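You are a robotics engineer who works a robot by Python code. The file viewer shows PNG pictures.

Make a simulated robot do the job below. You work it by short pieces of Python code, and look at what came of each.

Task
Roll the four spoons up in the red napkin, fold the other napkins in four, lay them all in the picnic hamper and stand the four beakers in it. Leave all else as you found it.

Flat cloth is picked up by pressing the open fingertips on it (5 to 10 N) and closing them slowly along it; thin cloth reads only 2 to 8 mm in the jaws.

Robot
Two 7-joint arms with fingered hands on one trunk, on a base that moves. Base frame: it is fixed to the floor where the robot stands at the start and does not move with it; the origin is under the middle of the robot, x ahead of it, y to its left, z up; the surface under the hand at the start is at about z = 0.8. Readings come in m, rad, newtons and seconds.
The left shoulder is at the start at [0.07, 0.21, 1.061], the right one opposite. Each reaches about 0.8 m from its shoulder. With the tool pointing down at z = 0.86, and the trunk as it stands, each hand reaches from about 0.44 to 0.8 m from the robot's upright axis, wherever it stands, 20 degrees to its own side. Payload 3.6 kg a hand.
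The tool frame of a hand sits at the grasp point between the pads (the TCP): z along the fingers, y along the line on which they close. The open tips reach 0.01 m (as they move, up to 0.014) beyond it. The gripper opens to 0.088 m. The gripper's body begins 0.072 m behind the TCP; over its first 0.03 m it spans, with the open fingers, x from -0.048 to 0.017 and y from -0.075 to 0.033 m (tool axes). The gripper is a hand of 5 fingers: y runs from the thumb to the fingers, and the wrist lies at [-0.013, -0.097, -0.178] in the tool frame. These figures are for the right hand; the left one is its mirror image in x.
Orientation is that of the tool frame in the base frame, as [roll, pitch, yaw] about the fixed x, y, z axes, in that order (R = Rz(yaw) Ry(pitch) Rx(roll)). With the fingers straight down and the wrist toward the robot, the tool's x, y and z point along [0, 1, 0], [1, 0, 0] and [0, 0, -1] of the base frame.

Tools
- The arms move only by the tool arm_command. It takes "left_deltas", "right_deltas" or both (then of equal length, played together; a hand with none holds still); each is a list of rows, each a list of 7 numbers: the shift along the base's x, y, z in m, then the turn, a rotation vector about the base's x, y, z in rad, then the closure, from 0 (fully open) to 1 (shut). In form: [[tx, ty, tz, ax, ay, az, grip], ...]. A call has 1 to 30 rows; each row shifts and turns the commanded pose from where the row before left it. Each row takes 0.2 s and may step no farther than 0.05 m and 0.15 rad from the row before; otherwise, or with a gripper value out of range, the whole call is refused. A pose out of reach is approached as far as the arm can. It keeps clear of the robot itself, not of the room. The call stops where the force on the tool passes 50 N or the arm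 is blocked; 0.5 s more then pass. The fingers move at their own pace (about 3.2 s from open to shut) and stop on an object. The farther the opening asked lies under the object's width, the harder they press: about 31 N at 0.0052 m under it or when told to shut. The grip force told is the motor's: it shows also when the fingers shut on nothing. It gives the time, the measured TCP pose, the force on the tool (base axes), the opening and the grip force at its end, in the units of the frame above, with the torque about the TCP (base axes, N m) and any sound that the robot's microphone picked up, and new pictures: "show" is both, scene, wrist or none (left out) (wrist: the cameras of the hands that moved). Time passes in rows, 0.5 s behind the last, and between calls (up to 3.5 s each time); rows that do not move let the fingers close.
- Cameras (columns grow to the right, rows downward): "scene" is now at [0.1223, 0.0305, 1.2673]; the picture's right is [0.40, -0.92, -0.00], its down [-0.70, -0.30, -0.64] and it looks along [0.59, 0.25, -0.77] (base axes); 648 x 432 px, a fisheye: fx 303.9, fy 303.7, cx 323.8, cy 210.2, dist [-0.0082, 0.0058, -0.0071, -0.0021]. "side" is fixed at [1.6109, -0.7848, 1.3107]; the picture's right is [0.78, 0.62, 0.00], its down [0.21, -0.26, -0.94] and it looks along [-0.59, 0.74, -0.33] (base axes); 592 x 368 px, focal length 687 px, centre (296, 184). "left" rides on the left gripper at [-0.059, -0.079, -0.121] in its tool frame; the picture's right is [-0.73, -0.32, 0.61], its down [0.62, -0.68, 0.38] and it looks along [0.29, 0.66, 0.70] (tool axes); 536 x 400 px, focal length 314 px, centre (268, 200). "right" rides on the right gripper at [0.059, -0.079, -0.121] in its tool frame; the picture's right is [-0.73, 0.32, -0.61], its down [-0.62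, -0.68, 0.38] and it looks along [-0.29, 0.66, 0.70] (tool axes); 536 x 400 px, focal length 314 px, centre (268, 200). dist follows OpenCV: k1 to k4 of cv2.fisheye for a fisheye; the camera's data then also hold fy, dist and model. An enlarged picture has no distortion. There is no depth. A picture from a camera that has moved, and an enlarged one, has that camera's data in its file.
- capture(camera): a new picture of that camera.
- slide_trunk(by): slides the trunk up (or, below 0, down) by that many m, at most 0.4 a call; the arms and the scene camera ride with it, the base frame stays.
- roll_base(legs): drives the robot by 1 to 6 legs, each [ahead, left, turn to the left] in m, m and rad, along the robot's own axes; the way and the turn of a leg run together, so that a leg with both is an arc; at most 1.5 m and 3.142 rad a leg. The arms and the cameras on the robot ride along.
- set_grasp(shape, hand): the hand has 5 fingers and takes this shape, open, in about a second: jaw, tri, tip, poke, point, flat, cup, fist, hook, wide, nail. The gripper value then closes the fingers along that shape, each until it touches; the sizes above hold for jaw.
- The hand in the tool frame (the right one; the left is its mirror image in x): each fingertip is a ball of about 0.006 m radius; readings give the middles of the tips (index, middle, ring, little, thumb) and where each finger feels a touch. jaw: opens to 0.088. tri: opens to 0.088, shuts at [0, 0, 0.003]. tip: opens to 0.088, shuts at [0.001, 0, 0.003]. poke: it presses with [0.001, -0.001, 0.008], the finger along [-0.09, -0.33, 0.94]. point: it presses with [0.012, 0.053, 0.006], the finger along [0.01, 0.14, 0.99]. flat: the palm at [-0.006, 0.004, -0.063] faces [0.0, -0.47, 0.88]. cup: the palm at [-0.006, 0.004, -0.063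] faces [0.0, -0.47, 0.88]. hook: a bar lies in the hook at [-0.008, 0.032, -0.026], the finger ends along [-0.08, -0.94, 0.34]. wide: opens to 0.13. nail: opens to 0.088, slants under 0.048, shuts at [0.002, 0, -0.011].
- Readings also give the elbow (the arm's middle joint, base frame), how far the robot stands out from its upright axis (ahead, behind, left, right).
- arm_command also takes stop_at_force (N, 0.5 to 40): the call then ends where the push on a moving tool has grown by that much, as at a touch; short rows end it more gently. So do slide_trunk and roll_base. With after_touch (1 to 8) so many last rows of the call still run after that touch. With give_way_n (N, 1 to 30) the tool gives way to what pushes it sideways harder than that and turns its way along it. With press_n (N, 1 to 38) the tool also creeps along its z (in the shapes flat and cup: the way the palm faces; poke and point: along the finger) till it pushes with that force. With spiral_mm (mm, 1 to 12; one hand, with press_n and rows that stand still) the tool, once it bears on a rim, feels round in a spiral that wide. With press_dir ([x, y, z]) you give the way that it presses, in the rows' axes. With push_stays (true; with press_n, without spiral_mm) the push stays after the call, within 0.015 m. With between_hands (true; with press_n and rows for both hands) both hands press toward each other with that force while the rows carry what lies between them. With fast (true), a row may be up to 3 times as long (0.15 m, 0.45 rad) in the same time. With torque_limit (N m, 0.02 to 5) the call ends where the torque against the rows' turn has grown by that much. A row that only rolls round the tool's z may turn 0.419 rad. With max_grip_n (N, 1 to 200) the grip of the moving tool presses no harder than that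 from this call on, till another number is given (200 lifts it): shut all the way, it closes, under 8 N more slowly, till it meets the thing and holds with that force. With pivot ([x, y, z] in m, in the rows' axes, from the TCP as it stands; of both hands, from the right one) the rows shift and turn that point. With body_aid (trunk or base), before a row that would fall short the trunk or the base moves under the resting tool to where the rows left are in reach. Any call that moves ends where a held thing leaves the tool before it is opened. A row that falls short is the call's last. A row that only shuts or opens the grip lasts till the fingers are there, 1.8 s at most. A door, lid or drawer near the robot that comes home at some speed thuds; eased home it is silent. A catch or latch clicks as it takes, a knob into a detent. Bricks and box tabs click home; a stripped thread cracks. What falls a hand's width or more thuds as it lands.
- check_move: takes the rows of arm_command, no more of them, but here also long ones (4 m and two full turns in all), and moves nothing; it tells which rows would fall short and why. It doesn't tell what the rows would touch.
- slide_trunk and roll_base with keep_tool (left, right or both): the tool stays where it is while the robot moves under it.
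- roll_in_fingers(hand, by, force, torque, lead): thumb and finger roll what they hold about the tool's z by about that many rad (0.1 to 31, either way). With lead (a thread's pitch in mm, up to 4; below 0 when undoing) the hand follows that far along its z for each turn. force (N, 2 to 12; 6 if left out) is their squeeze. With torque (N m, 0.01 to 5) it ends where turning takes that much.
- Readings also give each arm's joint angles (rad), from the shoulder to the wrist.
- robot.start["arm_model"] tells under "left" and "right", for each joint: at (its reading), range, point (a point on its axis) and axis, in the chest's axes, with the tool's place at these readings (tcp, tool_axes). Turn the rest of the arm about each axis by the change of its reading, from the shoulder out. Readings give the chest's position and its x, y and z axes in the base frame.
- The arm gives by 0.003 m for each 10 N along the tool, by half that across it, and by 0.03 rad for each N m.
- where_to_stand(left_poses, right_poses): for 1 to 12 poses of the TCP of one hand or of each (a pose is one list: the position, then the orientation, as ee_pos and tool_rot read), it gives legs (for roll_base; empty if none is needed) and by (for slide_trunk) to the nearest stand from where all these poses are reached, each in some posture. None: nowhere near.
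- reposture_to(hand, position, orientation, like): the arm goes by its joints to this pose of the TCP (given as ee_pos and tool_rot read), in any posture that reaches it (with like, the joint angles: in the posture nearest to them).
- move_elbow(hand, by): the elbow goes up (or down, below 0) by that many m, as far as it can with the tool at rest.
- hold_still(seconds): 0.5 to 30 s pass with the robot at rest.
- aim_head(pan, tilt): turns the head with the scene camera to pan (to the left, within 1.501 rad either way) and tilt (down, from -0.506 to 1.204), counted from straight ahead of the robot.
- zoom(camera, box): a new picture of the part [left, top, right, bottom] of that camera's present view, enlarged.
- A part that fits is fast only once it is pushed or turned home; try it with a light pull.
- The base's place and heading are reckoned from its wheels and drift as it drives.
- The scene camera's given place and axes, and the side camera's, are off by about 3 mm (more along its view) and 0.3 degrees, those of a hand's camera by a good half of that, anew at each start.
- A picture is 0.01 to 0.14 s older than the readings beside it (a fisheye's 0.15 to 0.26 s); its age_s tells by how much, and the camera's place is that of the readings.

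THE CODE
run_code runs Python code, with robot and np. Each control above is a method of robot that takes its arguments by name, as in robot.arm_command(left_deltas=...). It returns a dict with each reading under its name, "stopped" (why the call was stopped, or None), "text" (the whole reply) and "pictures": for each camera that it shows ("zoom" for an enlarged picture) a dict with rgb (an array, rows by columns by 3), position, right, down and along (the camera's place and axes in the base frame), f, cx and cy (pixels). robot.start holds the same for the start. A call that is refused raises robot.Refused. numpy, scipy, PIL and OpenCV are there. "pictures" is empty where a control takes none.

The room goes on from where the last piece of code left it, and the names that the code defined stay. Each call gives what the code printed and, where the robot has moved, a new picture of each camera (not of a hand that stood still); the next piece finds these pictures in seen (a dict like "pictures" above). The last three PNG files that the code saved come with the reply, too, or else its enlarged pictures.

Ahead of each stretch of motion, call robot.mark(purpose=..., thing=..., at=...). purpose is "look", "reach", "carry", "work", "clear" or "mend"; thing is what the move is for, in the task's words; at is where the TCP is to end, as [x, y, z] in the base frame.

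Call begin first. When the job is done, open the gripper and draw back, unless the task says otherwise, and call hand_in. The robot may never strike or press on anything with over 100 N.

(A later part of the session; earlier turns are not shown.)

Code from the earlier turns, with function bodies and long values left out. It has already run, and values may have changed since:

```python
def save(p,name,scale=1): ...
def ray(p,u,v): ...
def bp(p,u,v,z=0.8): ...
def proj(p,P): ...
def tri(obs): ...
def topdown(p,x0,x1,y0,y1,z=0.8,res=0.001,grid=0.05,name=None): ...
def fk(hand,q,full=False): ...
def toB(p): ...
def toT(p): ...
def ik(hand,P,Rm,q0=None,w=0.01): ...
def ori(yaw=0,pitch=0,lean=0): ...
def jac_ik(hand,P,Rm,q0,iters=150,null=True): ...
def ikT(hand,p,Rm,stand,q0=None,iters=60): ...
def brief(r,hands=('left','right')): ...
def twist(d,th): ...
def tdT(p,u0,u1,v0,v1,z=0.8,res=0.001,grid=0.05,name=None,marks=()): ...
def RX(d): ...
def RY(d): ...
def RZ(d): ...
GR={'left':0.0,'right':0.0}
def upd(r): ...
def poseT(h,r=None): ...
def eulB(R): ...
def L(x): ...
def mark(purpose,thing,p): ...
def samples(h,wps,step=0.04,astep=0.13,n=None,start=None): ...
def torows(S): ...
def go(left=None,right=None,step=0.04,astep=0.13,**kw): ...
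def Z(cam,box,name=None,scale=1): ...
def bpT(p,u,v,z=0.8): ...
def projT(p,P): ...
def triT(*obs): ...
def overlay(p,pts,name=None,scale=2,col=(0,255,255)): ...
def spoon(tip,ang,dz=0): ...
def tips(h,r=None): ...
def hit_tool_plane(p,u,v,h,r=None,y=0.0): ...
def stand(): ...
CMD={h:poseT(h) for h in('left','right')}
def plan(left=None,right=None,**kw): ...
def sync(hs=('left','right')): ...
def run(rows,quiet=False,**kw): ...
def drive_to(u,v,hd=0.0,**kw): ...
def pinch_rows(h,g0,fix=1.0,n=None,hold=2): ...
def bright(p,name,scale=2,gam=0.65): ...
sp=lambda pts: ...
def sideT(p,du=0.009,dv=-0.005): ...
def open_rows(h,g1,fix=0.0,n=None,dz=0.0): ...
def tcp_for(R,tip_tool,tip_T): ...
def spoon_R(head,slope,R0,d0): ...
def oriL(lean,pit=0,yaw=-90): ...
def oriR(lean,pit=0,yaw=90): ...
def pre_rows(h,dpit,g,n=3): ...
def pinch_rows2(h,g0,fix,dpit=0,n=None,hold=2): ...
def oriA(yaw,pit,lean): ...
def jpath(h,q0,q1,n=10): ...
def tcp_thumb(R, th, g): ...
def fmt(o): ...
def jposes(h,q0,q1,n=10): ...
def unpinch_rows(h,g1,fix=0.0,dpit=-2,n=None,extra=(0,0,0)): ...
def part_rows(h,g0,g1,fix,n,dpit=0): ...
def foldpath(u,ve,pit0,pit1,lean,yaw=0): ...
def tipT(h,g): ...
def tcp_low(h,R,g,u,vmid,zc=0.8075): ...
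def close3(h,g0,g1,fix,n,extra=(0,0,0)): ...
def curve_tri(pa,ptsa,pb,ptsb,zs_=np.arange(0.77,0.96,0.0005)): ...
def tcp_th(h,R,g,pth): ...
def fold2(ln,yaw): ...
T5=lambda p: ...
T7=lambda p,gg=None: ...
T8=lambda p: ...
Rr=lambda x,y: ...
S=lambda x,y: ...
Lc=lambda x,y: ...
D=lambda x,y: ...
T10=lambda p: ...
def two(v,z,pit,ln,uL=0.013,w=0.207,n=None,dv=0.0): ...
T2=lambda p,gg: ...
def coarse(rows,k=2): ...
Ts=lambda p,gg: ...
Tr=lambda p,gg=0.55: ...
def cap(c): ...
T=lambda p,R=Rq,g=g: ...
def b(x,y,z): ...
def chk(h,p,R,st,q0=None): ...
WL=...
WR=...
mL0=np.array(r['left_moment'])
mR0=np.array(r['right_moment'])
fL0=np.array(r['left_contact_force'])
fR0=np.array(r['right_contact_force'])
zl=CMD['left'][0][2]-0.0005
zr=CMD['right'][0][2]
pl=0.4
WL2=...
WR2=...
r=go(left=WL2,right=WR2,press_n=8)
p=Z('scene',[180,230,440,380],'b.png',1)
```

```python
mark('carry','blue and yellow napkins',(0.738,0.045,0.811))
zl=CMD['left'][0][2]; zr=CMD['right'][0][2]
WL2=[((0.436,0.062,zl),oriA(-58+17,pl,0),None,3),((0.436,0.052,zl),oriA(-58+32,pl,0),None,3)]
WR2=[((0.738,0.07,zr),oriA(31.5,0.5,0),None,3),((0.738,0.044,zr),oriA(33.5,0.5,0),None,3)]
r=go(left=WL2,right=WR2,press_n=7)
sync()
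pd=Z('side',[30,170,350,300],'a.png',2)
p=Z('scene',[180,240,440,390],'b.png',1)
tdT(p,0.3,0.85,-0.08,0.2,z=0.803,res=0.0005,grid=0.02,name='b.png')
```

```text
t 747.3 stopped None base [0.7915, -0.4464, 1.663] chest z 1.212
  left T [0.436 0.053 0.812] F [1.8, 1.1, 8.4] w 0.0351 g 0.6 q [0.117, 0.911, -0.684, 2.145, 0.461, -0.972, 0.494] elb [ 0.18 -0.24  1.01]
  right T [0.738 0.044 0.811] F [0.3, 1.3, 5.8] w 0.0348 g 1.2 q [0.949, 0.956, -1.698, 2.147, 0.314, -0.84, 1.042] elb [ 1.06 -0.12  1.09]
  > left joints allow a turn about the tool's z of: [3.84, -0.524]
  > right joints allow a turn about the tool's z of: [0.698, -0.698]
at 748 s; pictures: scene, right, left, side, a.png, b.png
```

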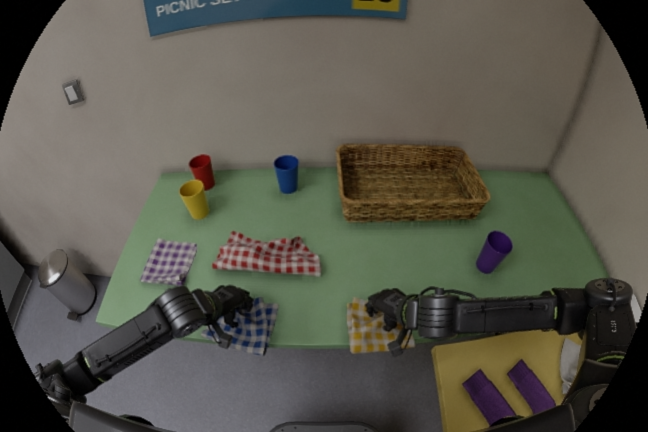

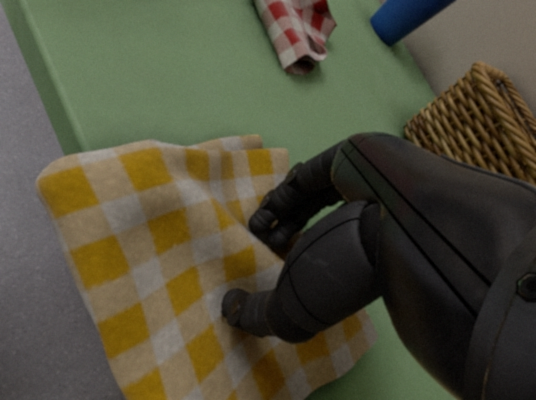

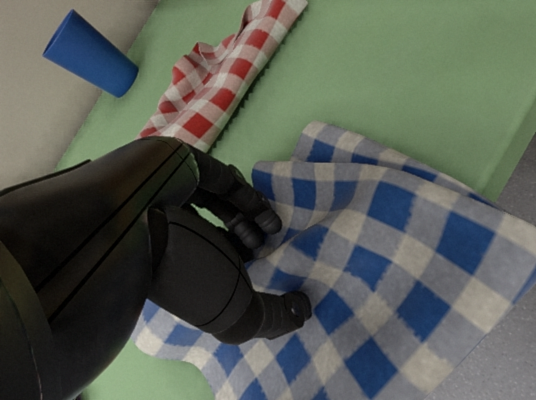

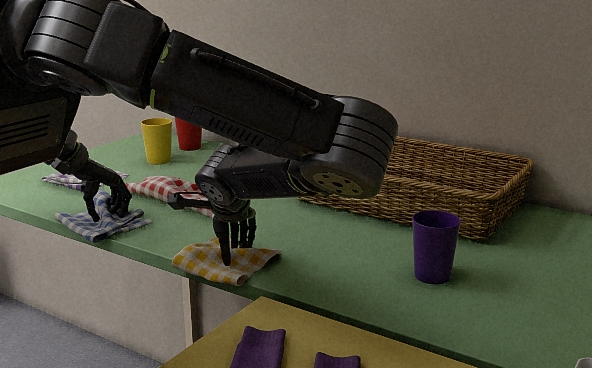

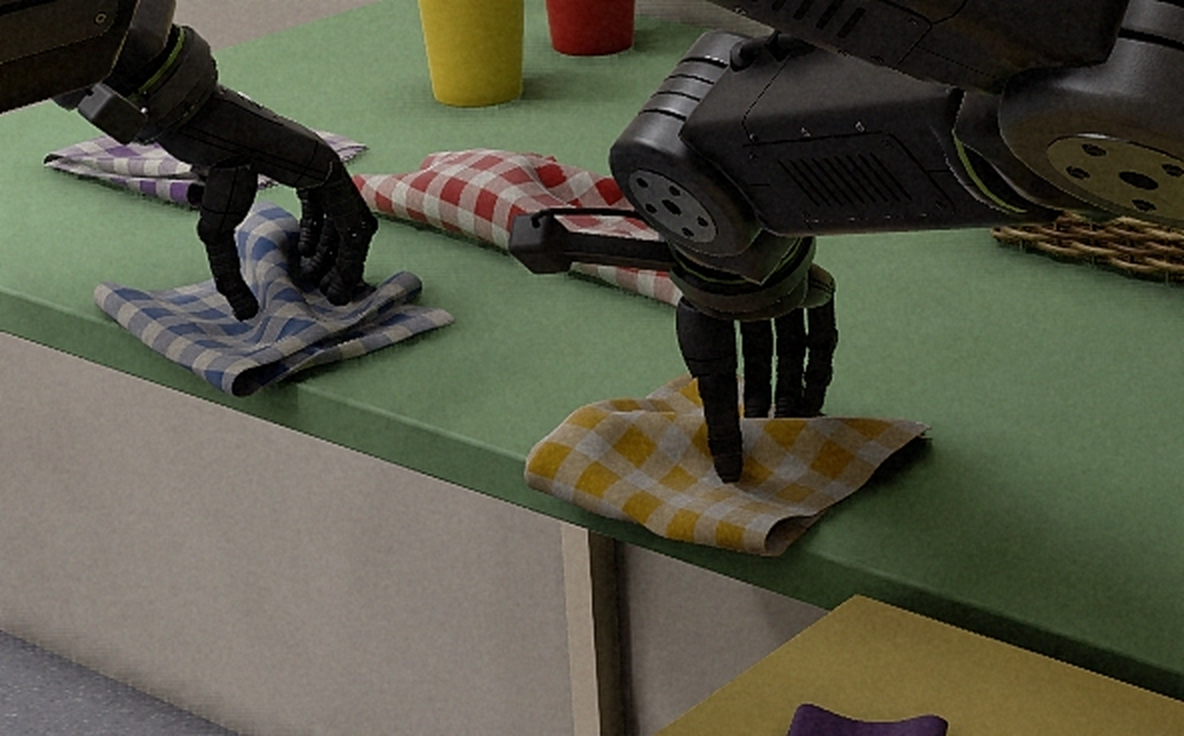

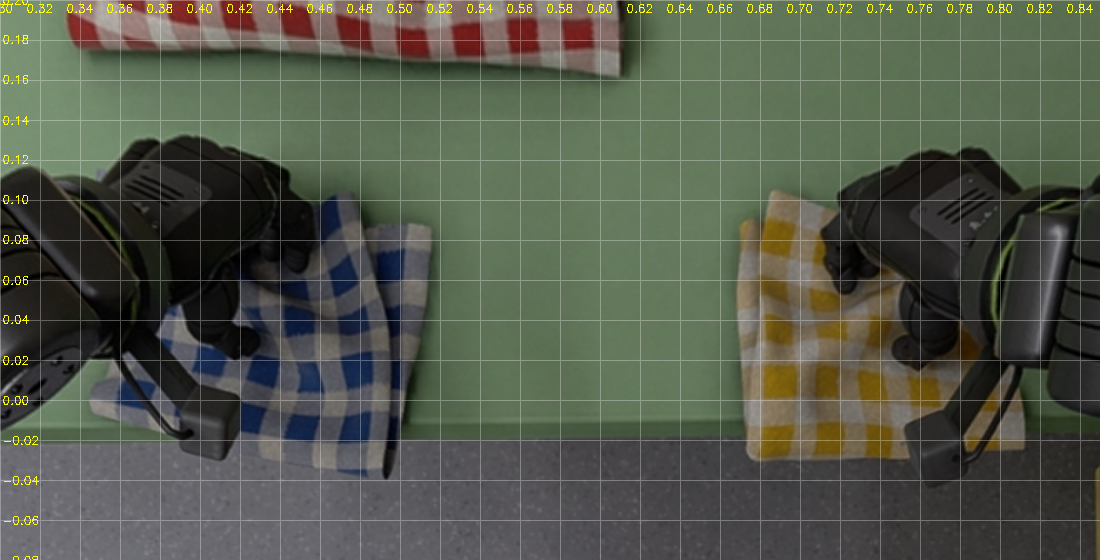

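```python
print(GR)
rows=plan([(None,None,None,1)],[(None,None,None,1)]);print(rows)
print(tips('left'));print(tips('right'))
print([l for l in r['text'].split('\n') if 'finger' in l or 'grasp' in l or 'width' in l or ':' not in l])
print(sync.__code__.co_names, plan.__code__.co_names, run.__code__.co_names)
```

```text
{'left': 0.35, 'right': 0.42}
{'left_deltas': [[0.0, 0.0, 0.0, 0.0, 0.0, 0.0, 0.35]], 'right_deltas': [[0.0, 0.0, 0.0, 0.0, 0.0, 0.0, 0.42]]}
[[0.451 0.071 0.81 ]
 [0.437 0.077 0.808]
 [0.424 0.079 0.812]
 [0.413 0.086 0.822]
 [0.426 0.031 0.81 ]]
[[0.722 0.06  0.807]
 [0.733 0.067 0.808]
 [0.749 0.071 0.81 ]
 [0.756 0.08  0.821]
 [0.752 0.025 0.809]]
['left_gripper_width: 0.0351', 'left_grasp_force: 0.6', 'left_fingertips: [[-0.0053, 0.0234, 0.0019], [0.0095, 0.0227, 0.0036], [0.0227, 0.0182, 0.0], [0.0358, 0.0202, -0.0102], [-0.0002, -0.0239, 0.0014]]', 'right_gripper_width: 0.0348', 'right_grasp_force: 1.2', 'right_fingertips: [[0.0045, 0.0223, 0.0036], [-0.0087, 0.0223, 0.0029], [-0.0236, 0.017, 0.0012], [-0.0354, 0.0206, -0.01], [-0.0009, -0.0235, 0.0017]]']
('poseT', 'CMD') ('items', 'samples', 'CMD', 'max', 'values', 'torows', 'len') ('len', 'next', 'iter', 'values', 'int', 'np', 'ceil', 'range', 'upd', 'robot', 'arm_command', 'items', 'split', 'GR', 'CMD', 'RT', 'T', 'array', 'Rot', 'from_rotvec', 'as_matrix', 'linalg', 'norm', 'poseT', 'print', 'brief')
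at 748 s; pictures: none, as the robot has not moved
```

```python
mark('mend','blue and yellow napkins',(0.738,0.044,0.812))
zl=CMD['left'][0][2]; zr=CMD['right'][0][2]
r=go(left=[((0.436,0.052,zl+0.0007),None,0.31,3),(None,None,0.31,3)],right=[((0.738,0.044,zr+0.0005),None,0.38,3),(None,None,0.38,3)],press_n=3.5)
sync()
pd=Z('side',[30,170,350,300],'a.png',2)
p=Z('scene',[180,240,440,390],'b.png',1)
tdT(p,0.3,0.85,-0.08,0.2,z=0.803,res=0.0005,grid=0.02,name='b.png')
```

```text
t 751.5 stopped None base [0.7915, -0.4464, 1.663] chest z 1.212
  left T [0.436 0.051 0.812] F [1.1, -0.3, 5.4] w 0.061 g 0.0 q [0.115, 0.913, -0.682, 2.149, 0.459, -0.976, 0.497] elb [ 0.17 -0.24  1.01]
  right T [0.738 0.043 0.811] F [0.1, 0.2, 5.2] w 0.0373 g 1.5 q [0.948, 0.956, -1.696, 2.149, 0.312, -0.841, 1.042] elb [ 1.06 -0.12  1.09]
  > left joints allow a turn about the tool's z of: [3.84, -0.524]
  > right joints allow a turn about the tool's z of: [0.698, -0.698]
at 752 s; pictures: scene, right, left, side, a.png, b.png
```

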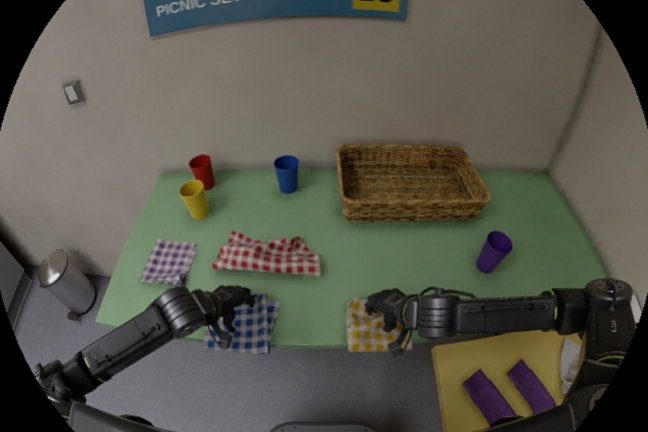

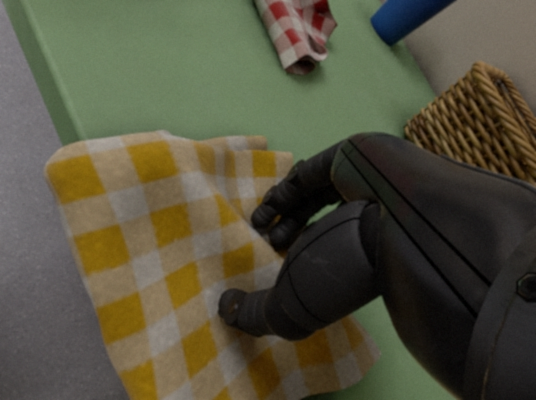

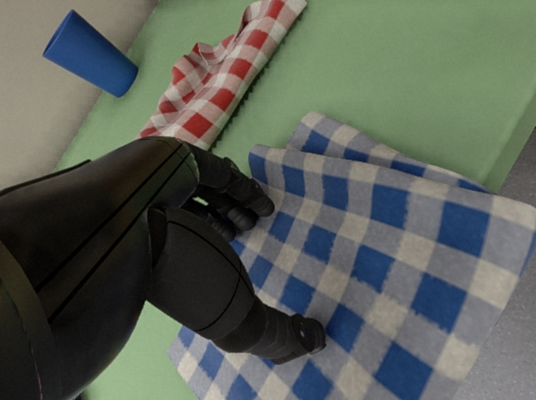

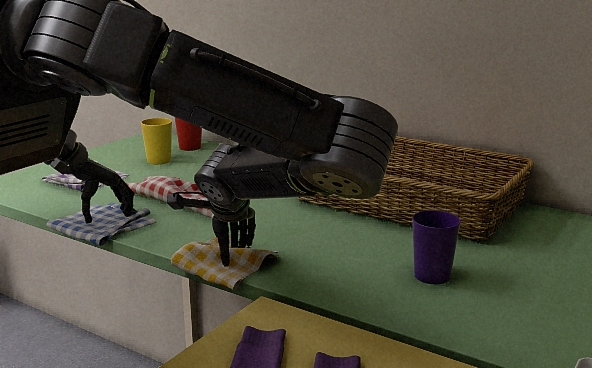

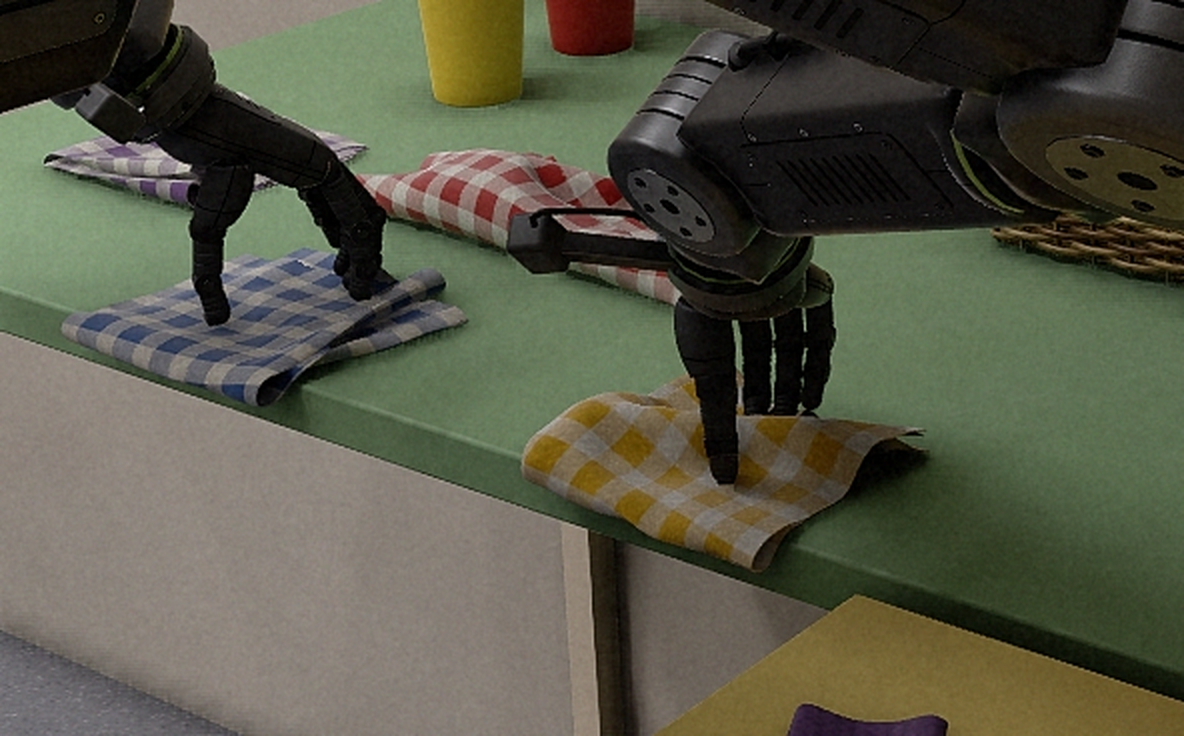

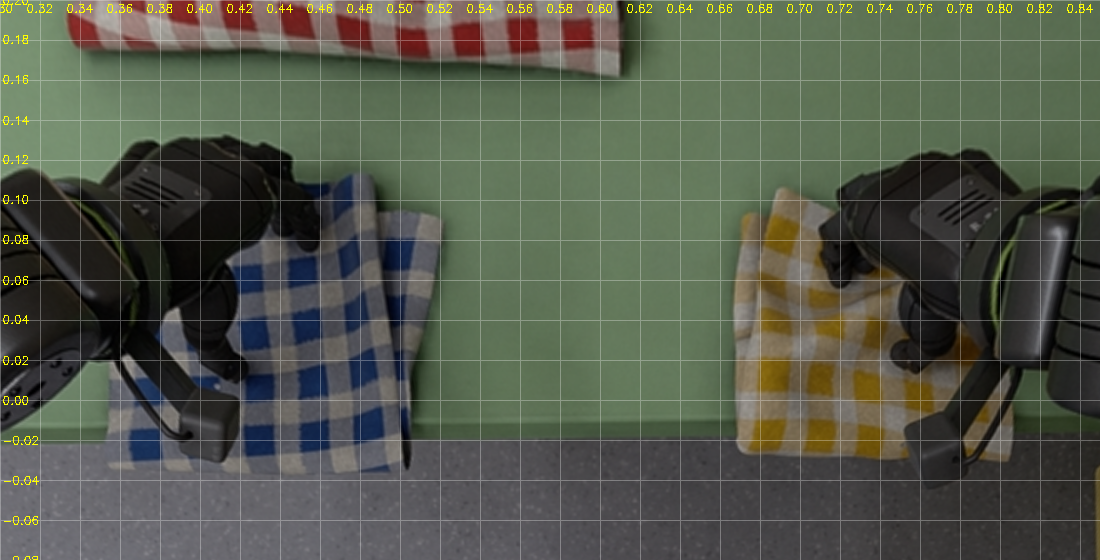

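```python
zr=CMD['right'][0][2]
r=go(right=[((0.737,0.046,zr+0.0012),None,0.33,3),((0.736,0.048,zr+0.0012),None,0.33,2)])
pd=Z('side',[130,200,330,320],'a.png',2)
p=Z('scene',[180,240,440,390],'b.png',1)
tdT(p,0.3,0.85,-0.08,0.2,z=0.803,res=0.0005,grid=0.02,name='b.png')
```

```text
t 753.2 stopped None base [0.7915, -0.4464, 1.663] chest z 1.2119
  right T [0.736 0.048 0.811] F [0.5, -0.1, 2.8] w 0.0481 g 6.4 q [0.956, 0.948, -1.693, 2.136, 0.332, -0.841, 1.033] elb [ 1.06 -0.12  1.09]
  > right joints allow a turn about the tool's z of: [0.698, -0.698]
at 754 s; pictures: scene, right, side, a.png, b.png
```

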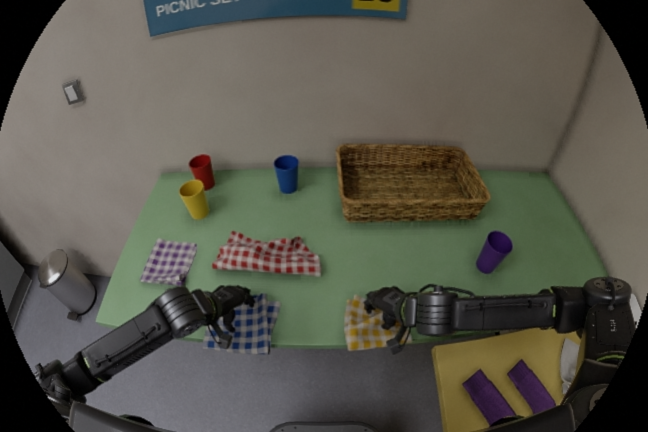

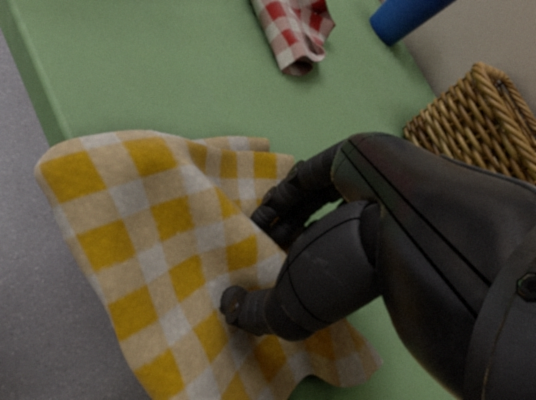

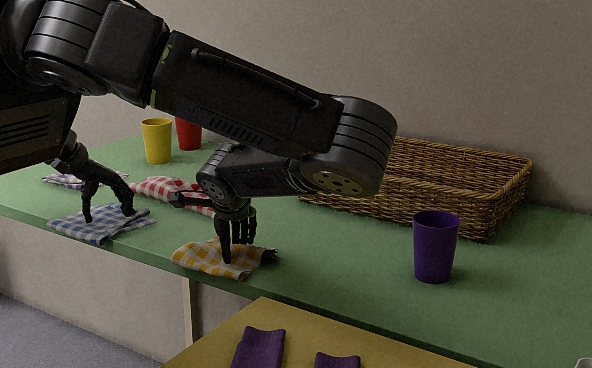

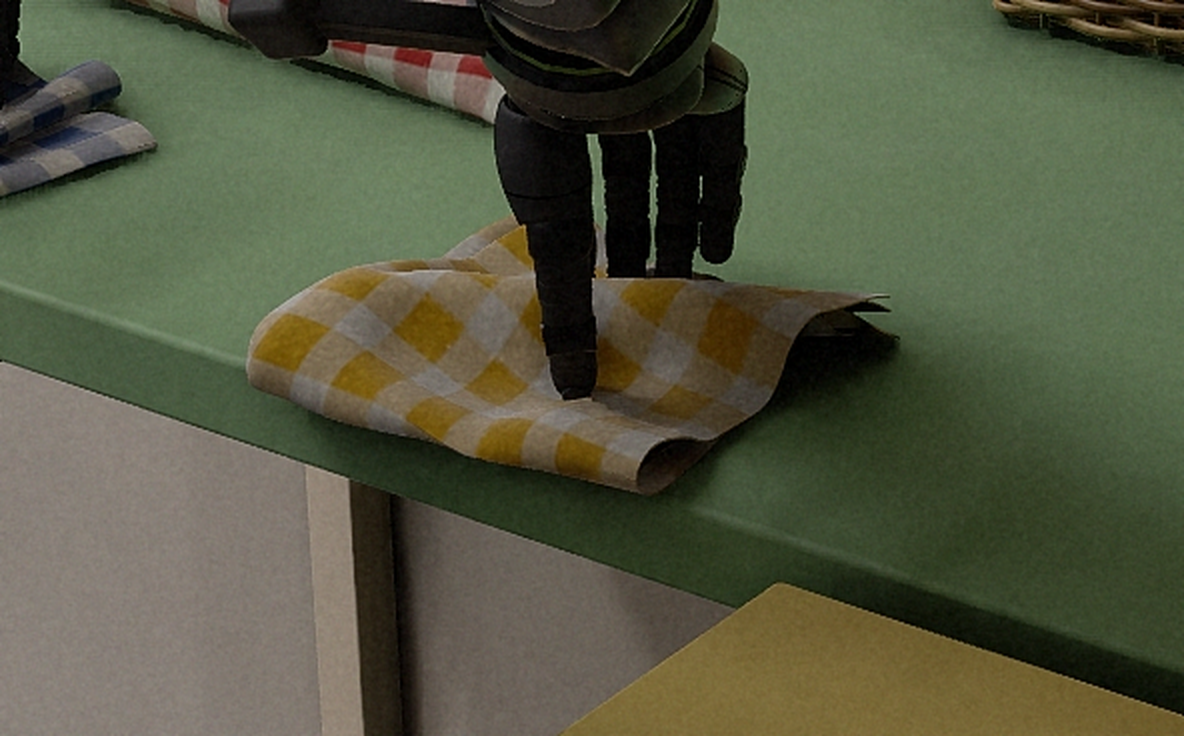

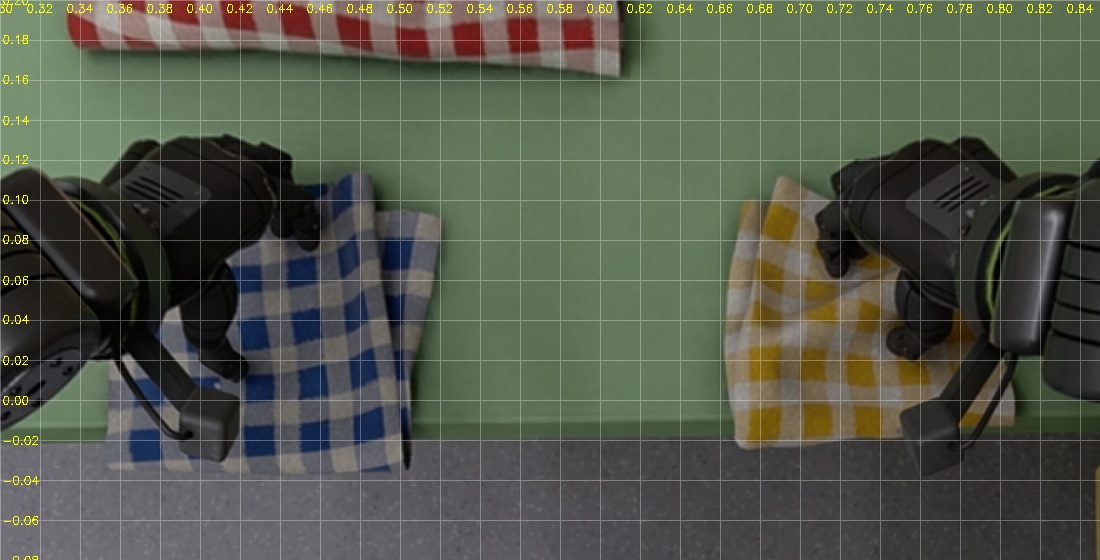

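```python
print(tips('right'))
zr=CMD['right'][0][2]
mark('carry','yellow napkin',(0.736,0.036,0.812))
r=go(right=[((0.737,0.036,zr),oriA(31,0.5,0),0.33,2)])
mark('reach','blue and yellow napkins',(0.738,-0.03,0.85))
RsR=oriA(0,42,16); RsL=oriA(0,42,-18)
uR=0.736; uL=0.434
PR1=tcp_th('right',RsR,0.3,np.array([uR,-0.062,0.825])); PL1=tcp_th('left',RsL,0.3,np.array([uL,-0.066,0.825]))
WR=[((0.737,0.036,0.822),None,0.33,2),((0.737,0.03,0.85),oriA(24,8,4),0.3,2),((0.737,-0.005,0.86),oriA(10,28,11),0.3,3),(PR1,RsR,0.3,3)]
WL=[((0.436,0.051,0.822),None,0.31,2),((0.436,0.04,0.85),oriA(-20,8,-4),0.3,2),((0.435,-0.005,0.86),oriA(-9,28,-12),0.3,3),(PL1,RsL,0.3,3)]
rows=plan(WL,WR);t=robot.check_move(**rows)['text'];print(t[:500])
if t.startswith('every'):
    r=go(left=WL,right=WR)
    p=Z('scene',[180,240,440,390],'b.png',1)
    tdT(p,0.3,0.85,-0.08,0.2,z=0.803,res=0.0005,grid=0.02,name='b.png')
```

```text
[[0.716 0.071 0.808]
 [0.726 0.081 0.809]
 [0.738 0.088 0.812]
 [0.748 0.095 0.822]
 [0.75  0.027 0.808]]
t 754.9 stopped None base [0.7915, -0.4464, 1.663] chest z 1.2119
  right T [0.738 0.038 0.811] F [-0.2, 1.2, 2.8] w 0.0332 g 0.9 q [0.918, 0.958, -1.681, 2.173, 0.276, -0.887, 1.086] elb [ 1.06 -0.13  1.09]
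  > right joints allow a turn about the tool's z of: [0.524, -0.698]
every row is in reach
left fingertips at the last pose, as now bent (base frame): [[0.584, -0.123, 0.873], [0.57, -0.121, 0.869], [0.556, -0.121, 0.868], [0.541, -0.125, 0.874], [0.584, -0.177, 0.823]]
right fingertips at the last pose, as now bent (base frame): [[0.876, -0.101, 0.863], [0.889, -0.097, 0.86], [0.903, -0.099, 0.856], [0.919, -0.1, 0.862], [0.884, -0.132, 0.833]]
t 758.3 stopped None base [0.7915, -0.4464, 1.663] chest z 1.2123
  left T [ 0.433 -0.039  0.849] F [3.4, 1.1, 1.2] w 0.0616 g 0.0 q [-0.894, 0.29, -0.005, 2.238, -0.522, 0.108, 0.927] elb [ 0.32 -0.49  1.  ]
  right T [ 0.737 -0.035  0.849] F [-1.4, -0.5, -1.3] w 0.0594 g 0.1 q [0.232, 0.988, -1.599, 2.248, -1.269, -1.255, 2.049] elb [ 1.07 -0.24  1.02]
  > left joints allow a turn about the tool's z of: [3.316, -0.698]
  > right joints allow a turn about the tool's z of: [1.745, -2.094]
at 758 s; pictures: scene, right, left, side, b.png
```

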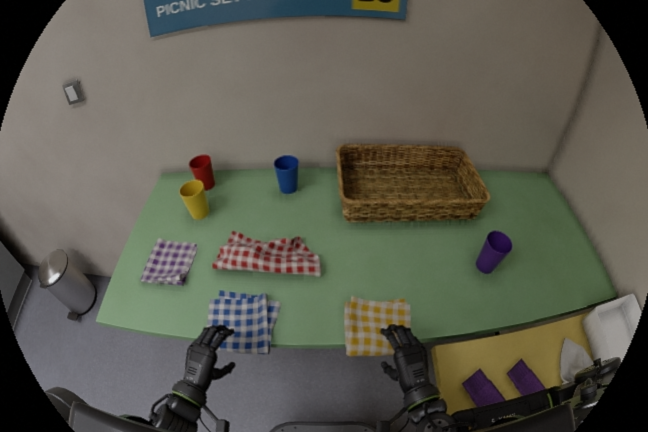

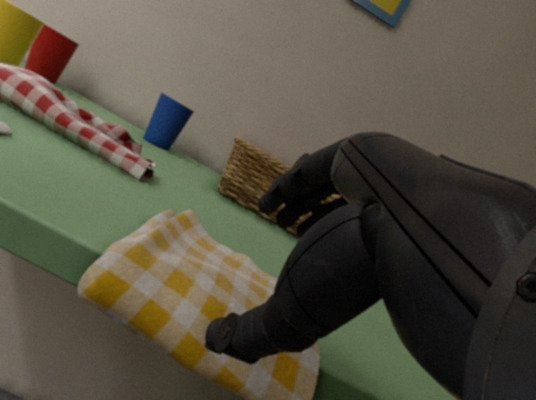

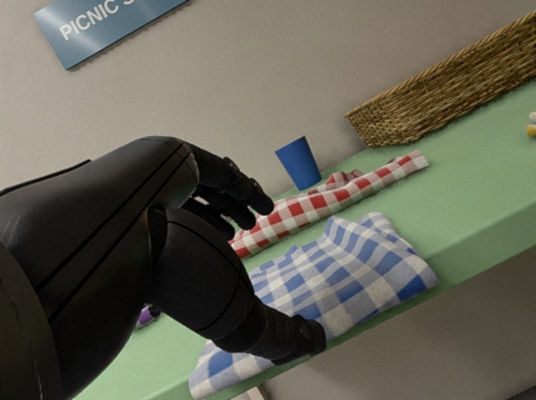

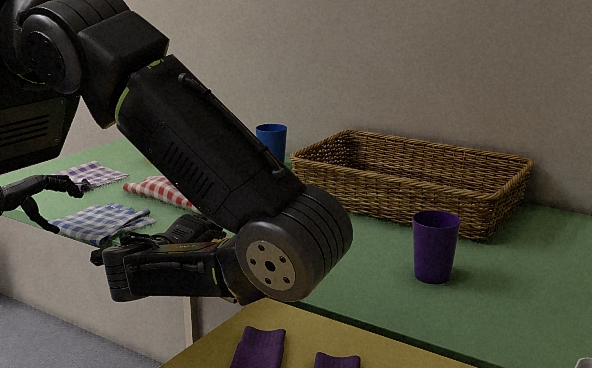

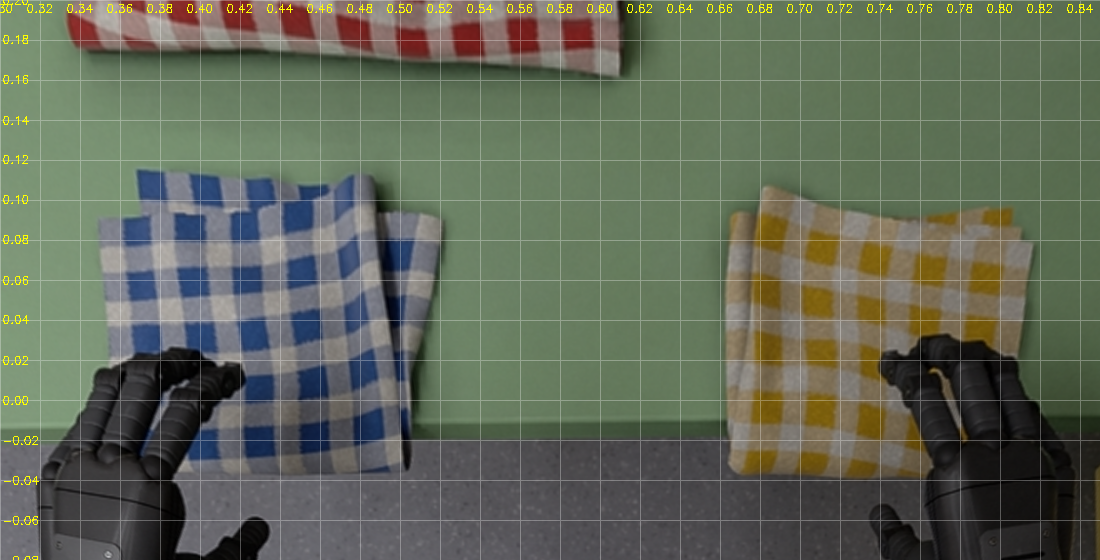

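```python
def onv(p,x,y,v):
    a=bpT(p,x,y,0.80); b_=bpT(p,x,y,0.70)
    return (a+(b_-a)*(v-a[1])/(b_[1]-a[1])).round(3)
pr=cap('right'); pl_=cap('left')
bright(pr,'a.png',2,0.6); bright(pl_,'b.png',2,0.6)
for x,y in ((80,290),(130,335),(190,375),(225,398)): print('R',onv(pr,x,y,-0.028))
for x,y in ((438,283),(380,316),(250,375),(198,398)): print('L',onv(pl_,x,y,-0.03))
print('table edge R',onv(pr,30,222,-0.009),'L',onv(pl_,500,220,-0.012))
```

```text
R [ 0.668 -0.028  0.787]
R [ 0.701 -0.028  0.777]
R [ 0.739 -0.028  0.772]
R [ 0.763 -0.028  0.769]
L [ 0.5   -0.03   0.795]
L [ 0.465 -0.03   0.793]
L [ 0.388 -0.03   0.796]
L [ 0.356 -0.03   0.798]
table edge R [ 0.621 -0.009  0.796] L [ 0.552 -0.012  0.801]
at 758 s; pictures: a.png, b.png
```

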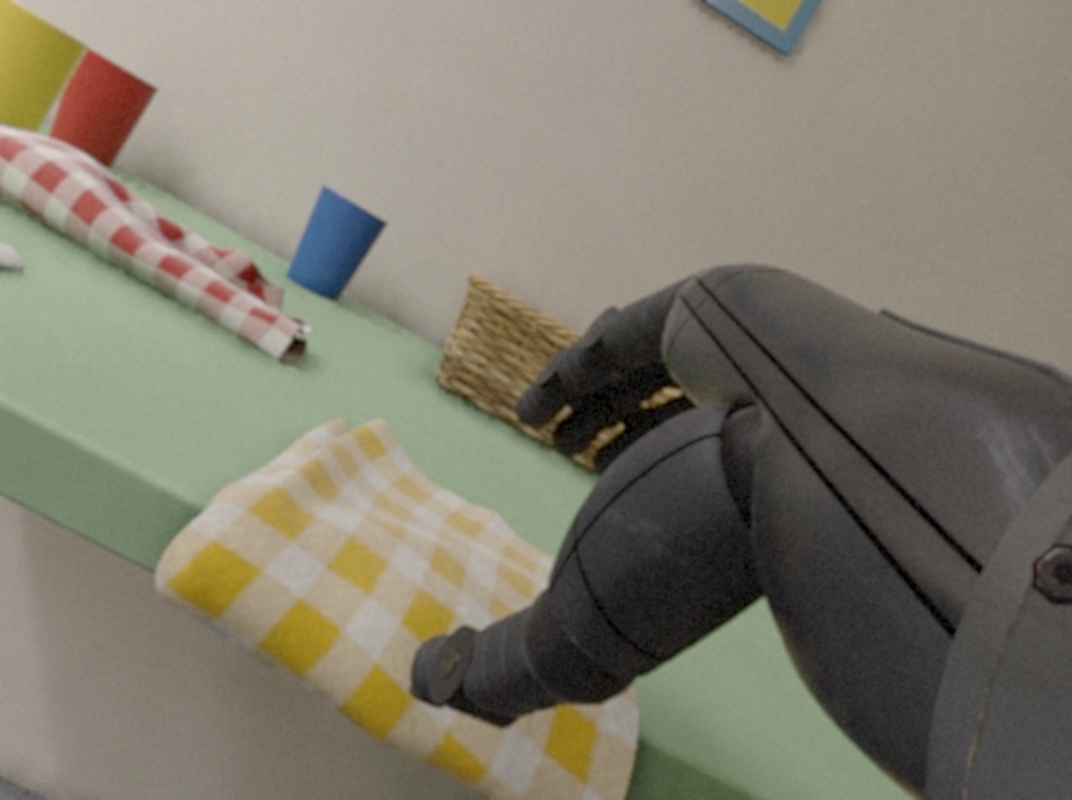

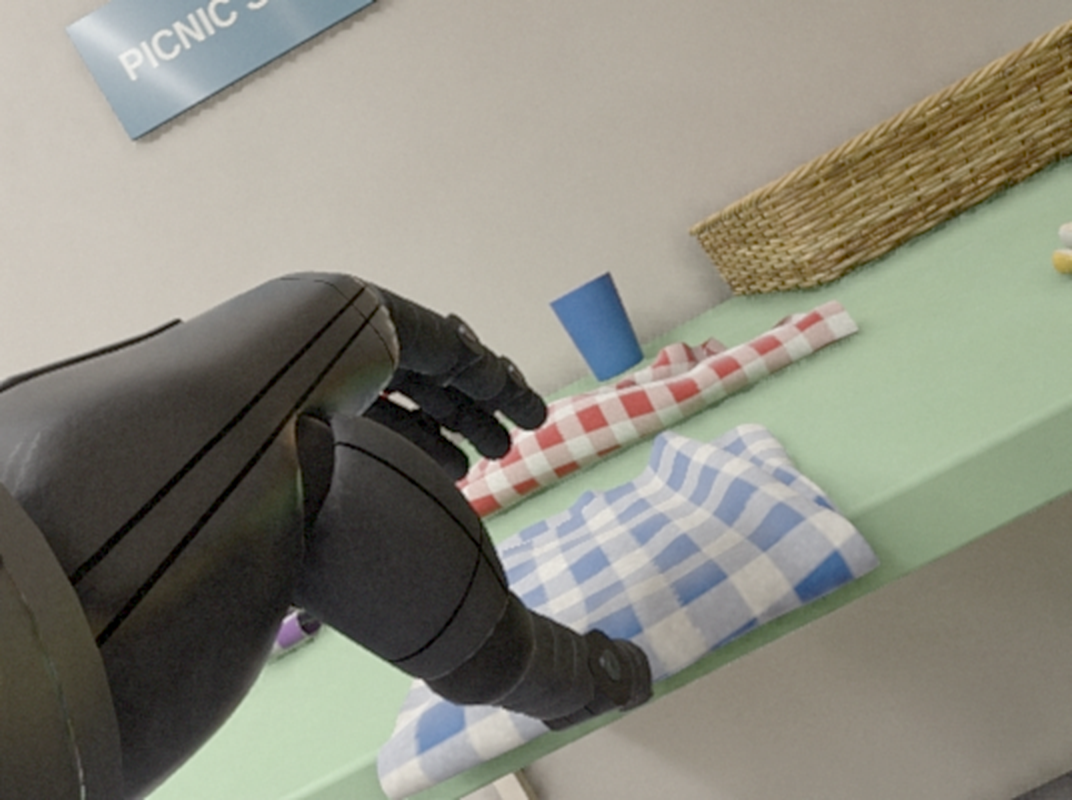

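```python
RsR=oriA(0,50,16)
TR=lambda p,g,R=None: tcp_th('right',RsR if R is None else R,g,np.array(p))
TL=lambda p,g,R=None: tcp_th('left',RsL if R is None else R,g,np.array(p))
WR=[(TR((uR,-0.06,0.76),0.12),RsR,0.12,5),(TR((uR,-0.018,0.758),0.12),RsR,0.12,3)]
WL=[(TL((uL,-0.058,0.778),0.3),RsL,0.3,5),(TL((uL,-0.0205,0.777),0.3),RsL,0.3,3)]
rows=plan(WL,WR);t=robot.check_move(**rows)['text'];print(t[:500])
if t.startswith('every'):
    mark('reach','blue and yellow napkins',tuple(WR[-1][0]))
    r=go(left=WL,right=WR)
    print(tips('left'),tips('right'))
    bright(cap('right'),'a.png',2,0.6); bright(cap('left'),'b.png',2,0.6)
```

```text
every row is in reach
left fingertips at the last pose, as now bent (base frame): [[0.58, -0.076, 0.825], [0.566, -0.075, 0.822], [0.552, -0.075, 0.821], [0.536, -0.08, 0.826], [0.58, -0.132, 0.775]]
right fingertips at the last pose, as now bent (base frame): [[0.871, -0.05, 0.818], [0.884, -0.045, 0.816], [0.898, -0.043, 0.815], [0.913, -0.047, 0.82], [0.88, -0.095, 0.761]]
t 760.4 stopped None base [0.7915, -0.4464, 1.663] chest z 1.2116
  left T [0.433 0.006 0.801] F [2.9, 0.6, 0.6] w 0.0616 g 0.0 q [-0.684, 0.274, -0.052, 2.009, -0.515, 0.138, 0.918] elb [ 0.32 -0.45  0.96]
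  right T [0.737 0.01  0.791] F [-1.5, -1.2, -0.3] w 0.0753 g 0.0 q [0.117, 0.827, -1.393, 1.873, -1.501, -1.131, 2.276] elb [ 1.03 -0.25  0.98]
  > left joints allow a turn about the tool's z of: [4.189, -0.698]
  > right joints allow a turn about the tool's z of: [2.269, -3.491]
[[ 0.439  0.035  0.825]
 [ 0.425  0.038  0.822]
 [ 0.411  0.039  0.821]
 [ 0.396  0.035  0.826]
 [ 0.434 -0.021  0.775]] [[ 0.732  0.041  0.825]
 [ 0.745  0.042  0.821]
 [ 0.759  0.043  0.82 ]
 [ 0.775  0.036  0.827]
 [ 0.737 -0.017  0.755]]
at 760 s; pictures: scene, right, left, side, a.png, b.png
```

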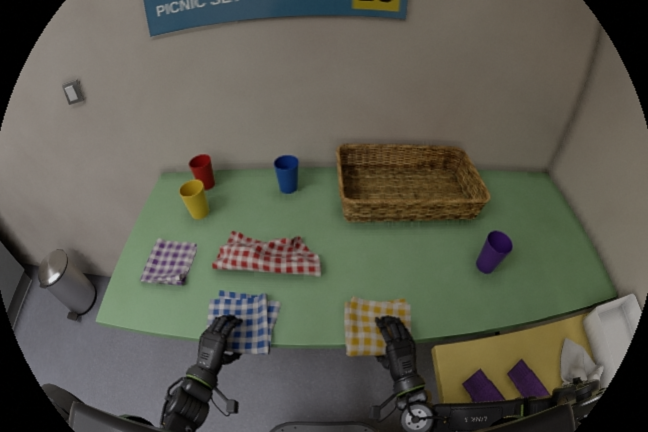

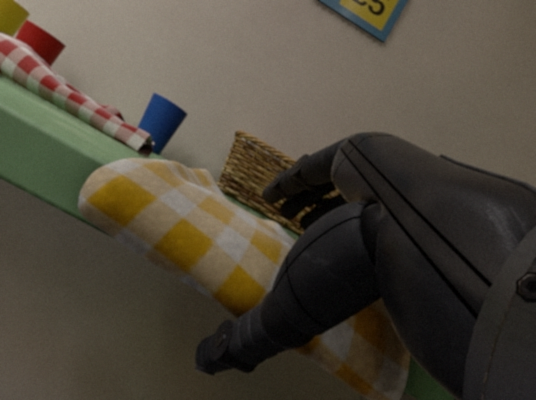

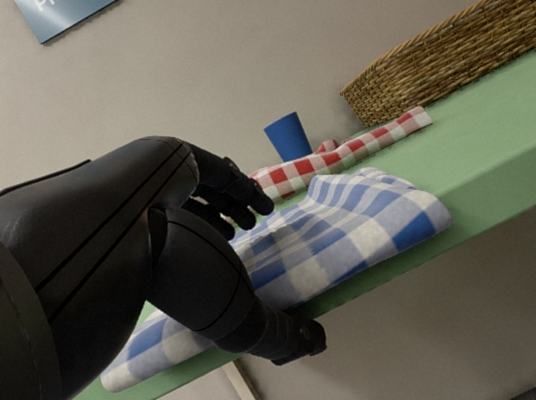

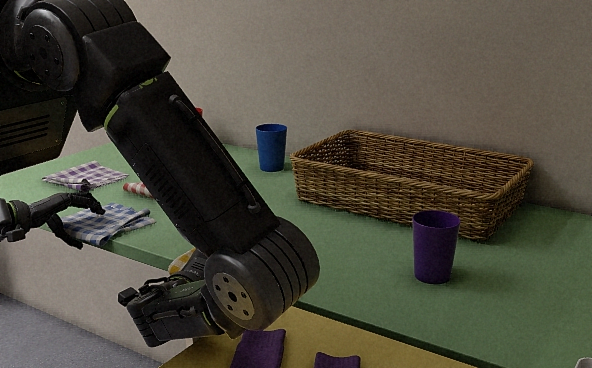

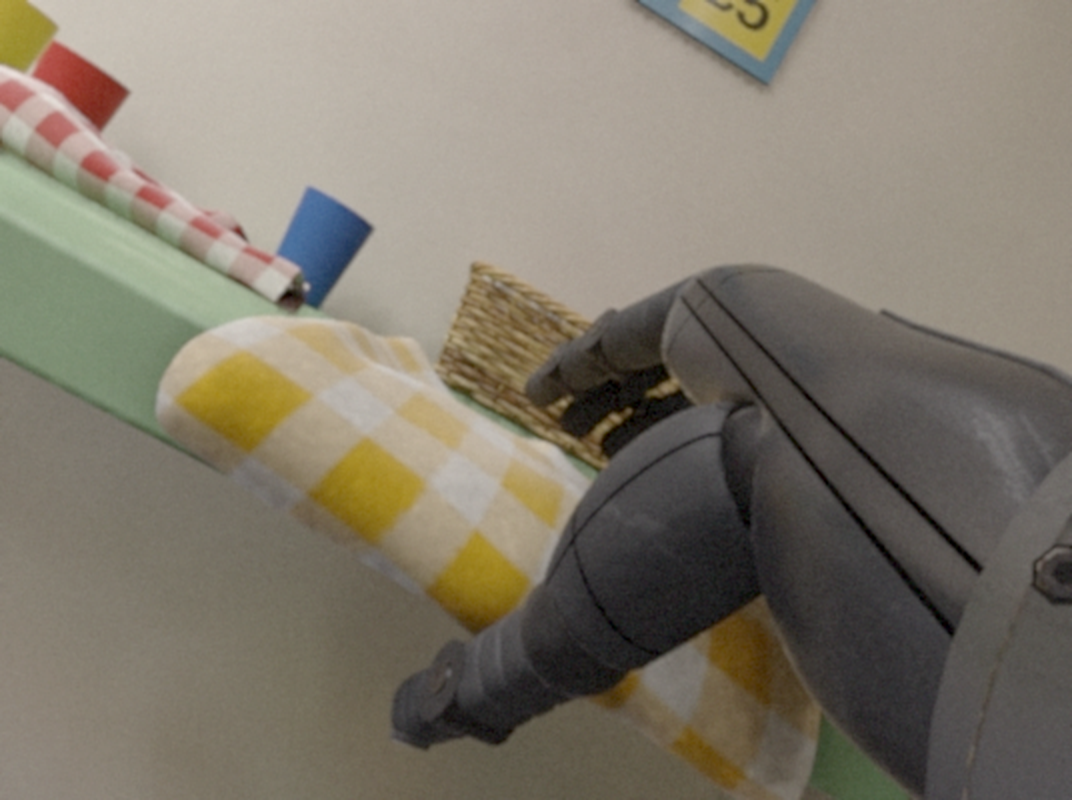

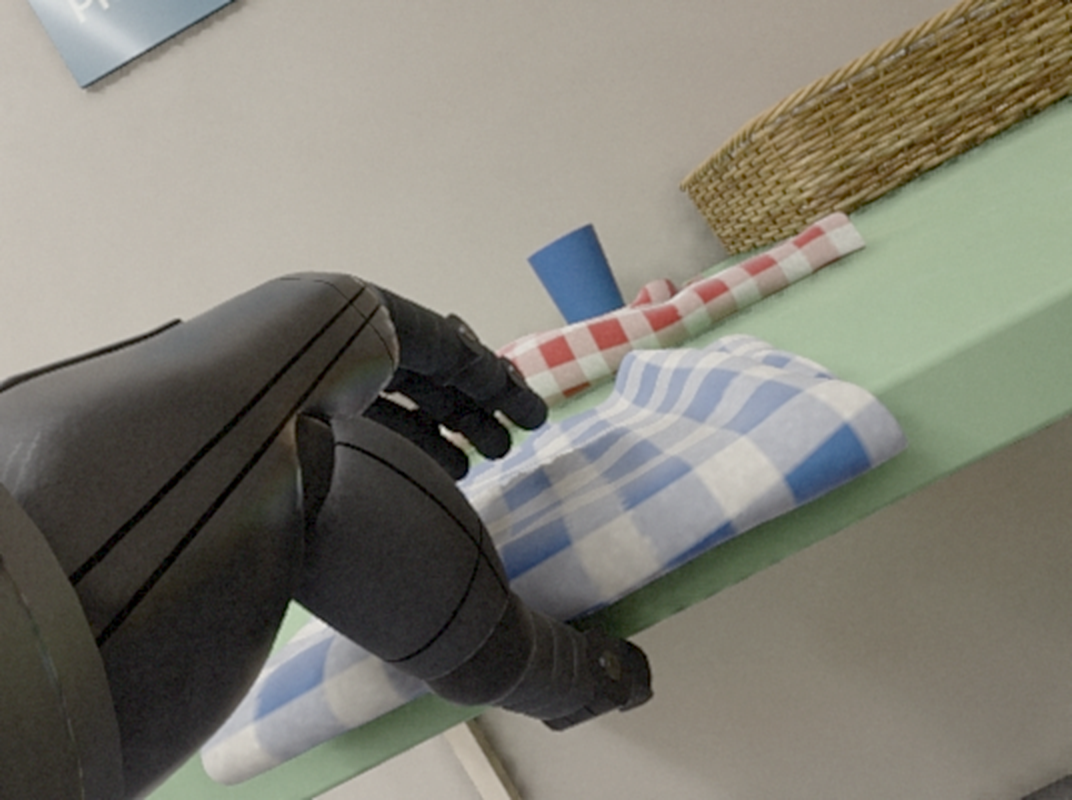

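```python
WR=[(TR((uR,-0.020,0.78),0.22),RsR,0.22,3),(TR((uR,-0.025,0.803),0.4),RsR,0.4,4)]
WL=[(TL((uL,-0.0205,0.79),0.38),RsL,0.38,3),(TL((uL,-0.0205,0.804),0.5),RsL,0.5,4)]
mark('reach','blue and yellow napkins',tuple(WR[-1][0]))
r=go(left=WL,right=WR)
print(tips('left'),tips('right'))
bright(cap('right'),'a.png',2,0.6); bright(cap('left'),'b.png',2,0.6)
p=Z('scene',[180,240,440,390],'c.png',1)
tdT(p,0.3,0.85,-0.08,0.2,z=0.805,res=0.0005,grid=0.02,name='c.png')
```

```text
t 762.4 stopped None base [0.7915, -0.4464, 1.663] chest z 1.2116
  left T [ 0.433 -0.     0.823] F [2.9, 1.3, 1.3] w 0.0432 g 0.2 q [-0.726, 0.307, -0.052, 2.1, -0.504, 0.082, 0.927] elb [ 0.31 -0.46  0.97]
  right T [ 0.737 -0.005  0.827] F [-1.3, -0.6, -1.2] w 0.0486 g 0.1 q [0.086, 0.894, -1.381, 2.037, -1.47, -1.147, 2.173] elb [ 1.05 -0.26  1.  ]
  > left joints allow a turn about the tool's z of: [4.189, -0.698]
  > right joints allow a turn about the tool's z of: [2.094, -1.571]
[[ 0.44   0.022  0.84 ]
 [ 0.425  0.025  0.837]
 [ 0.411  0.026  0.836]
 [ 0.396  0.024  0.842]
 [ 0.433 -0.02   0.802]] [[ 0.732  0.017  0.849]
 [ 0.745  0.021  0.848]
 [ 0.759  0.019  0.844]
 [ 0.774  0.016  0.85 ]
 [ 0.736 -0.02   0.803]]
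at 763 s; pictures: scene, right, left, side, a.png, b.png, c.png
```

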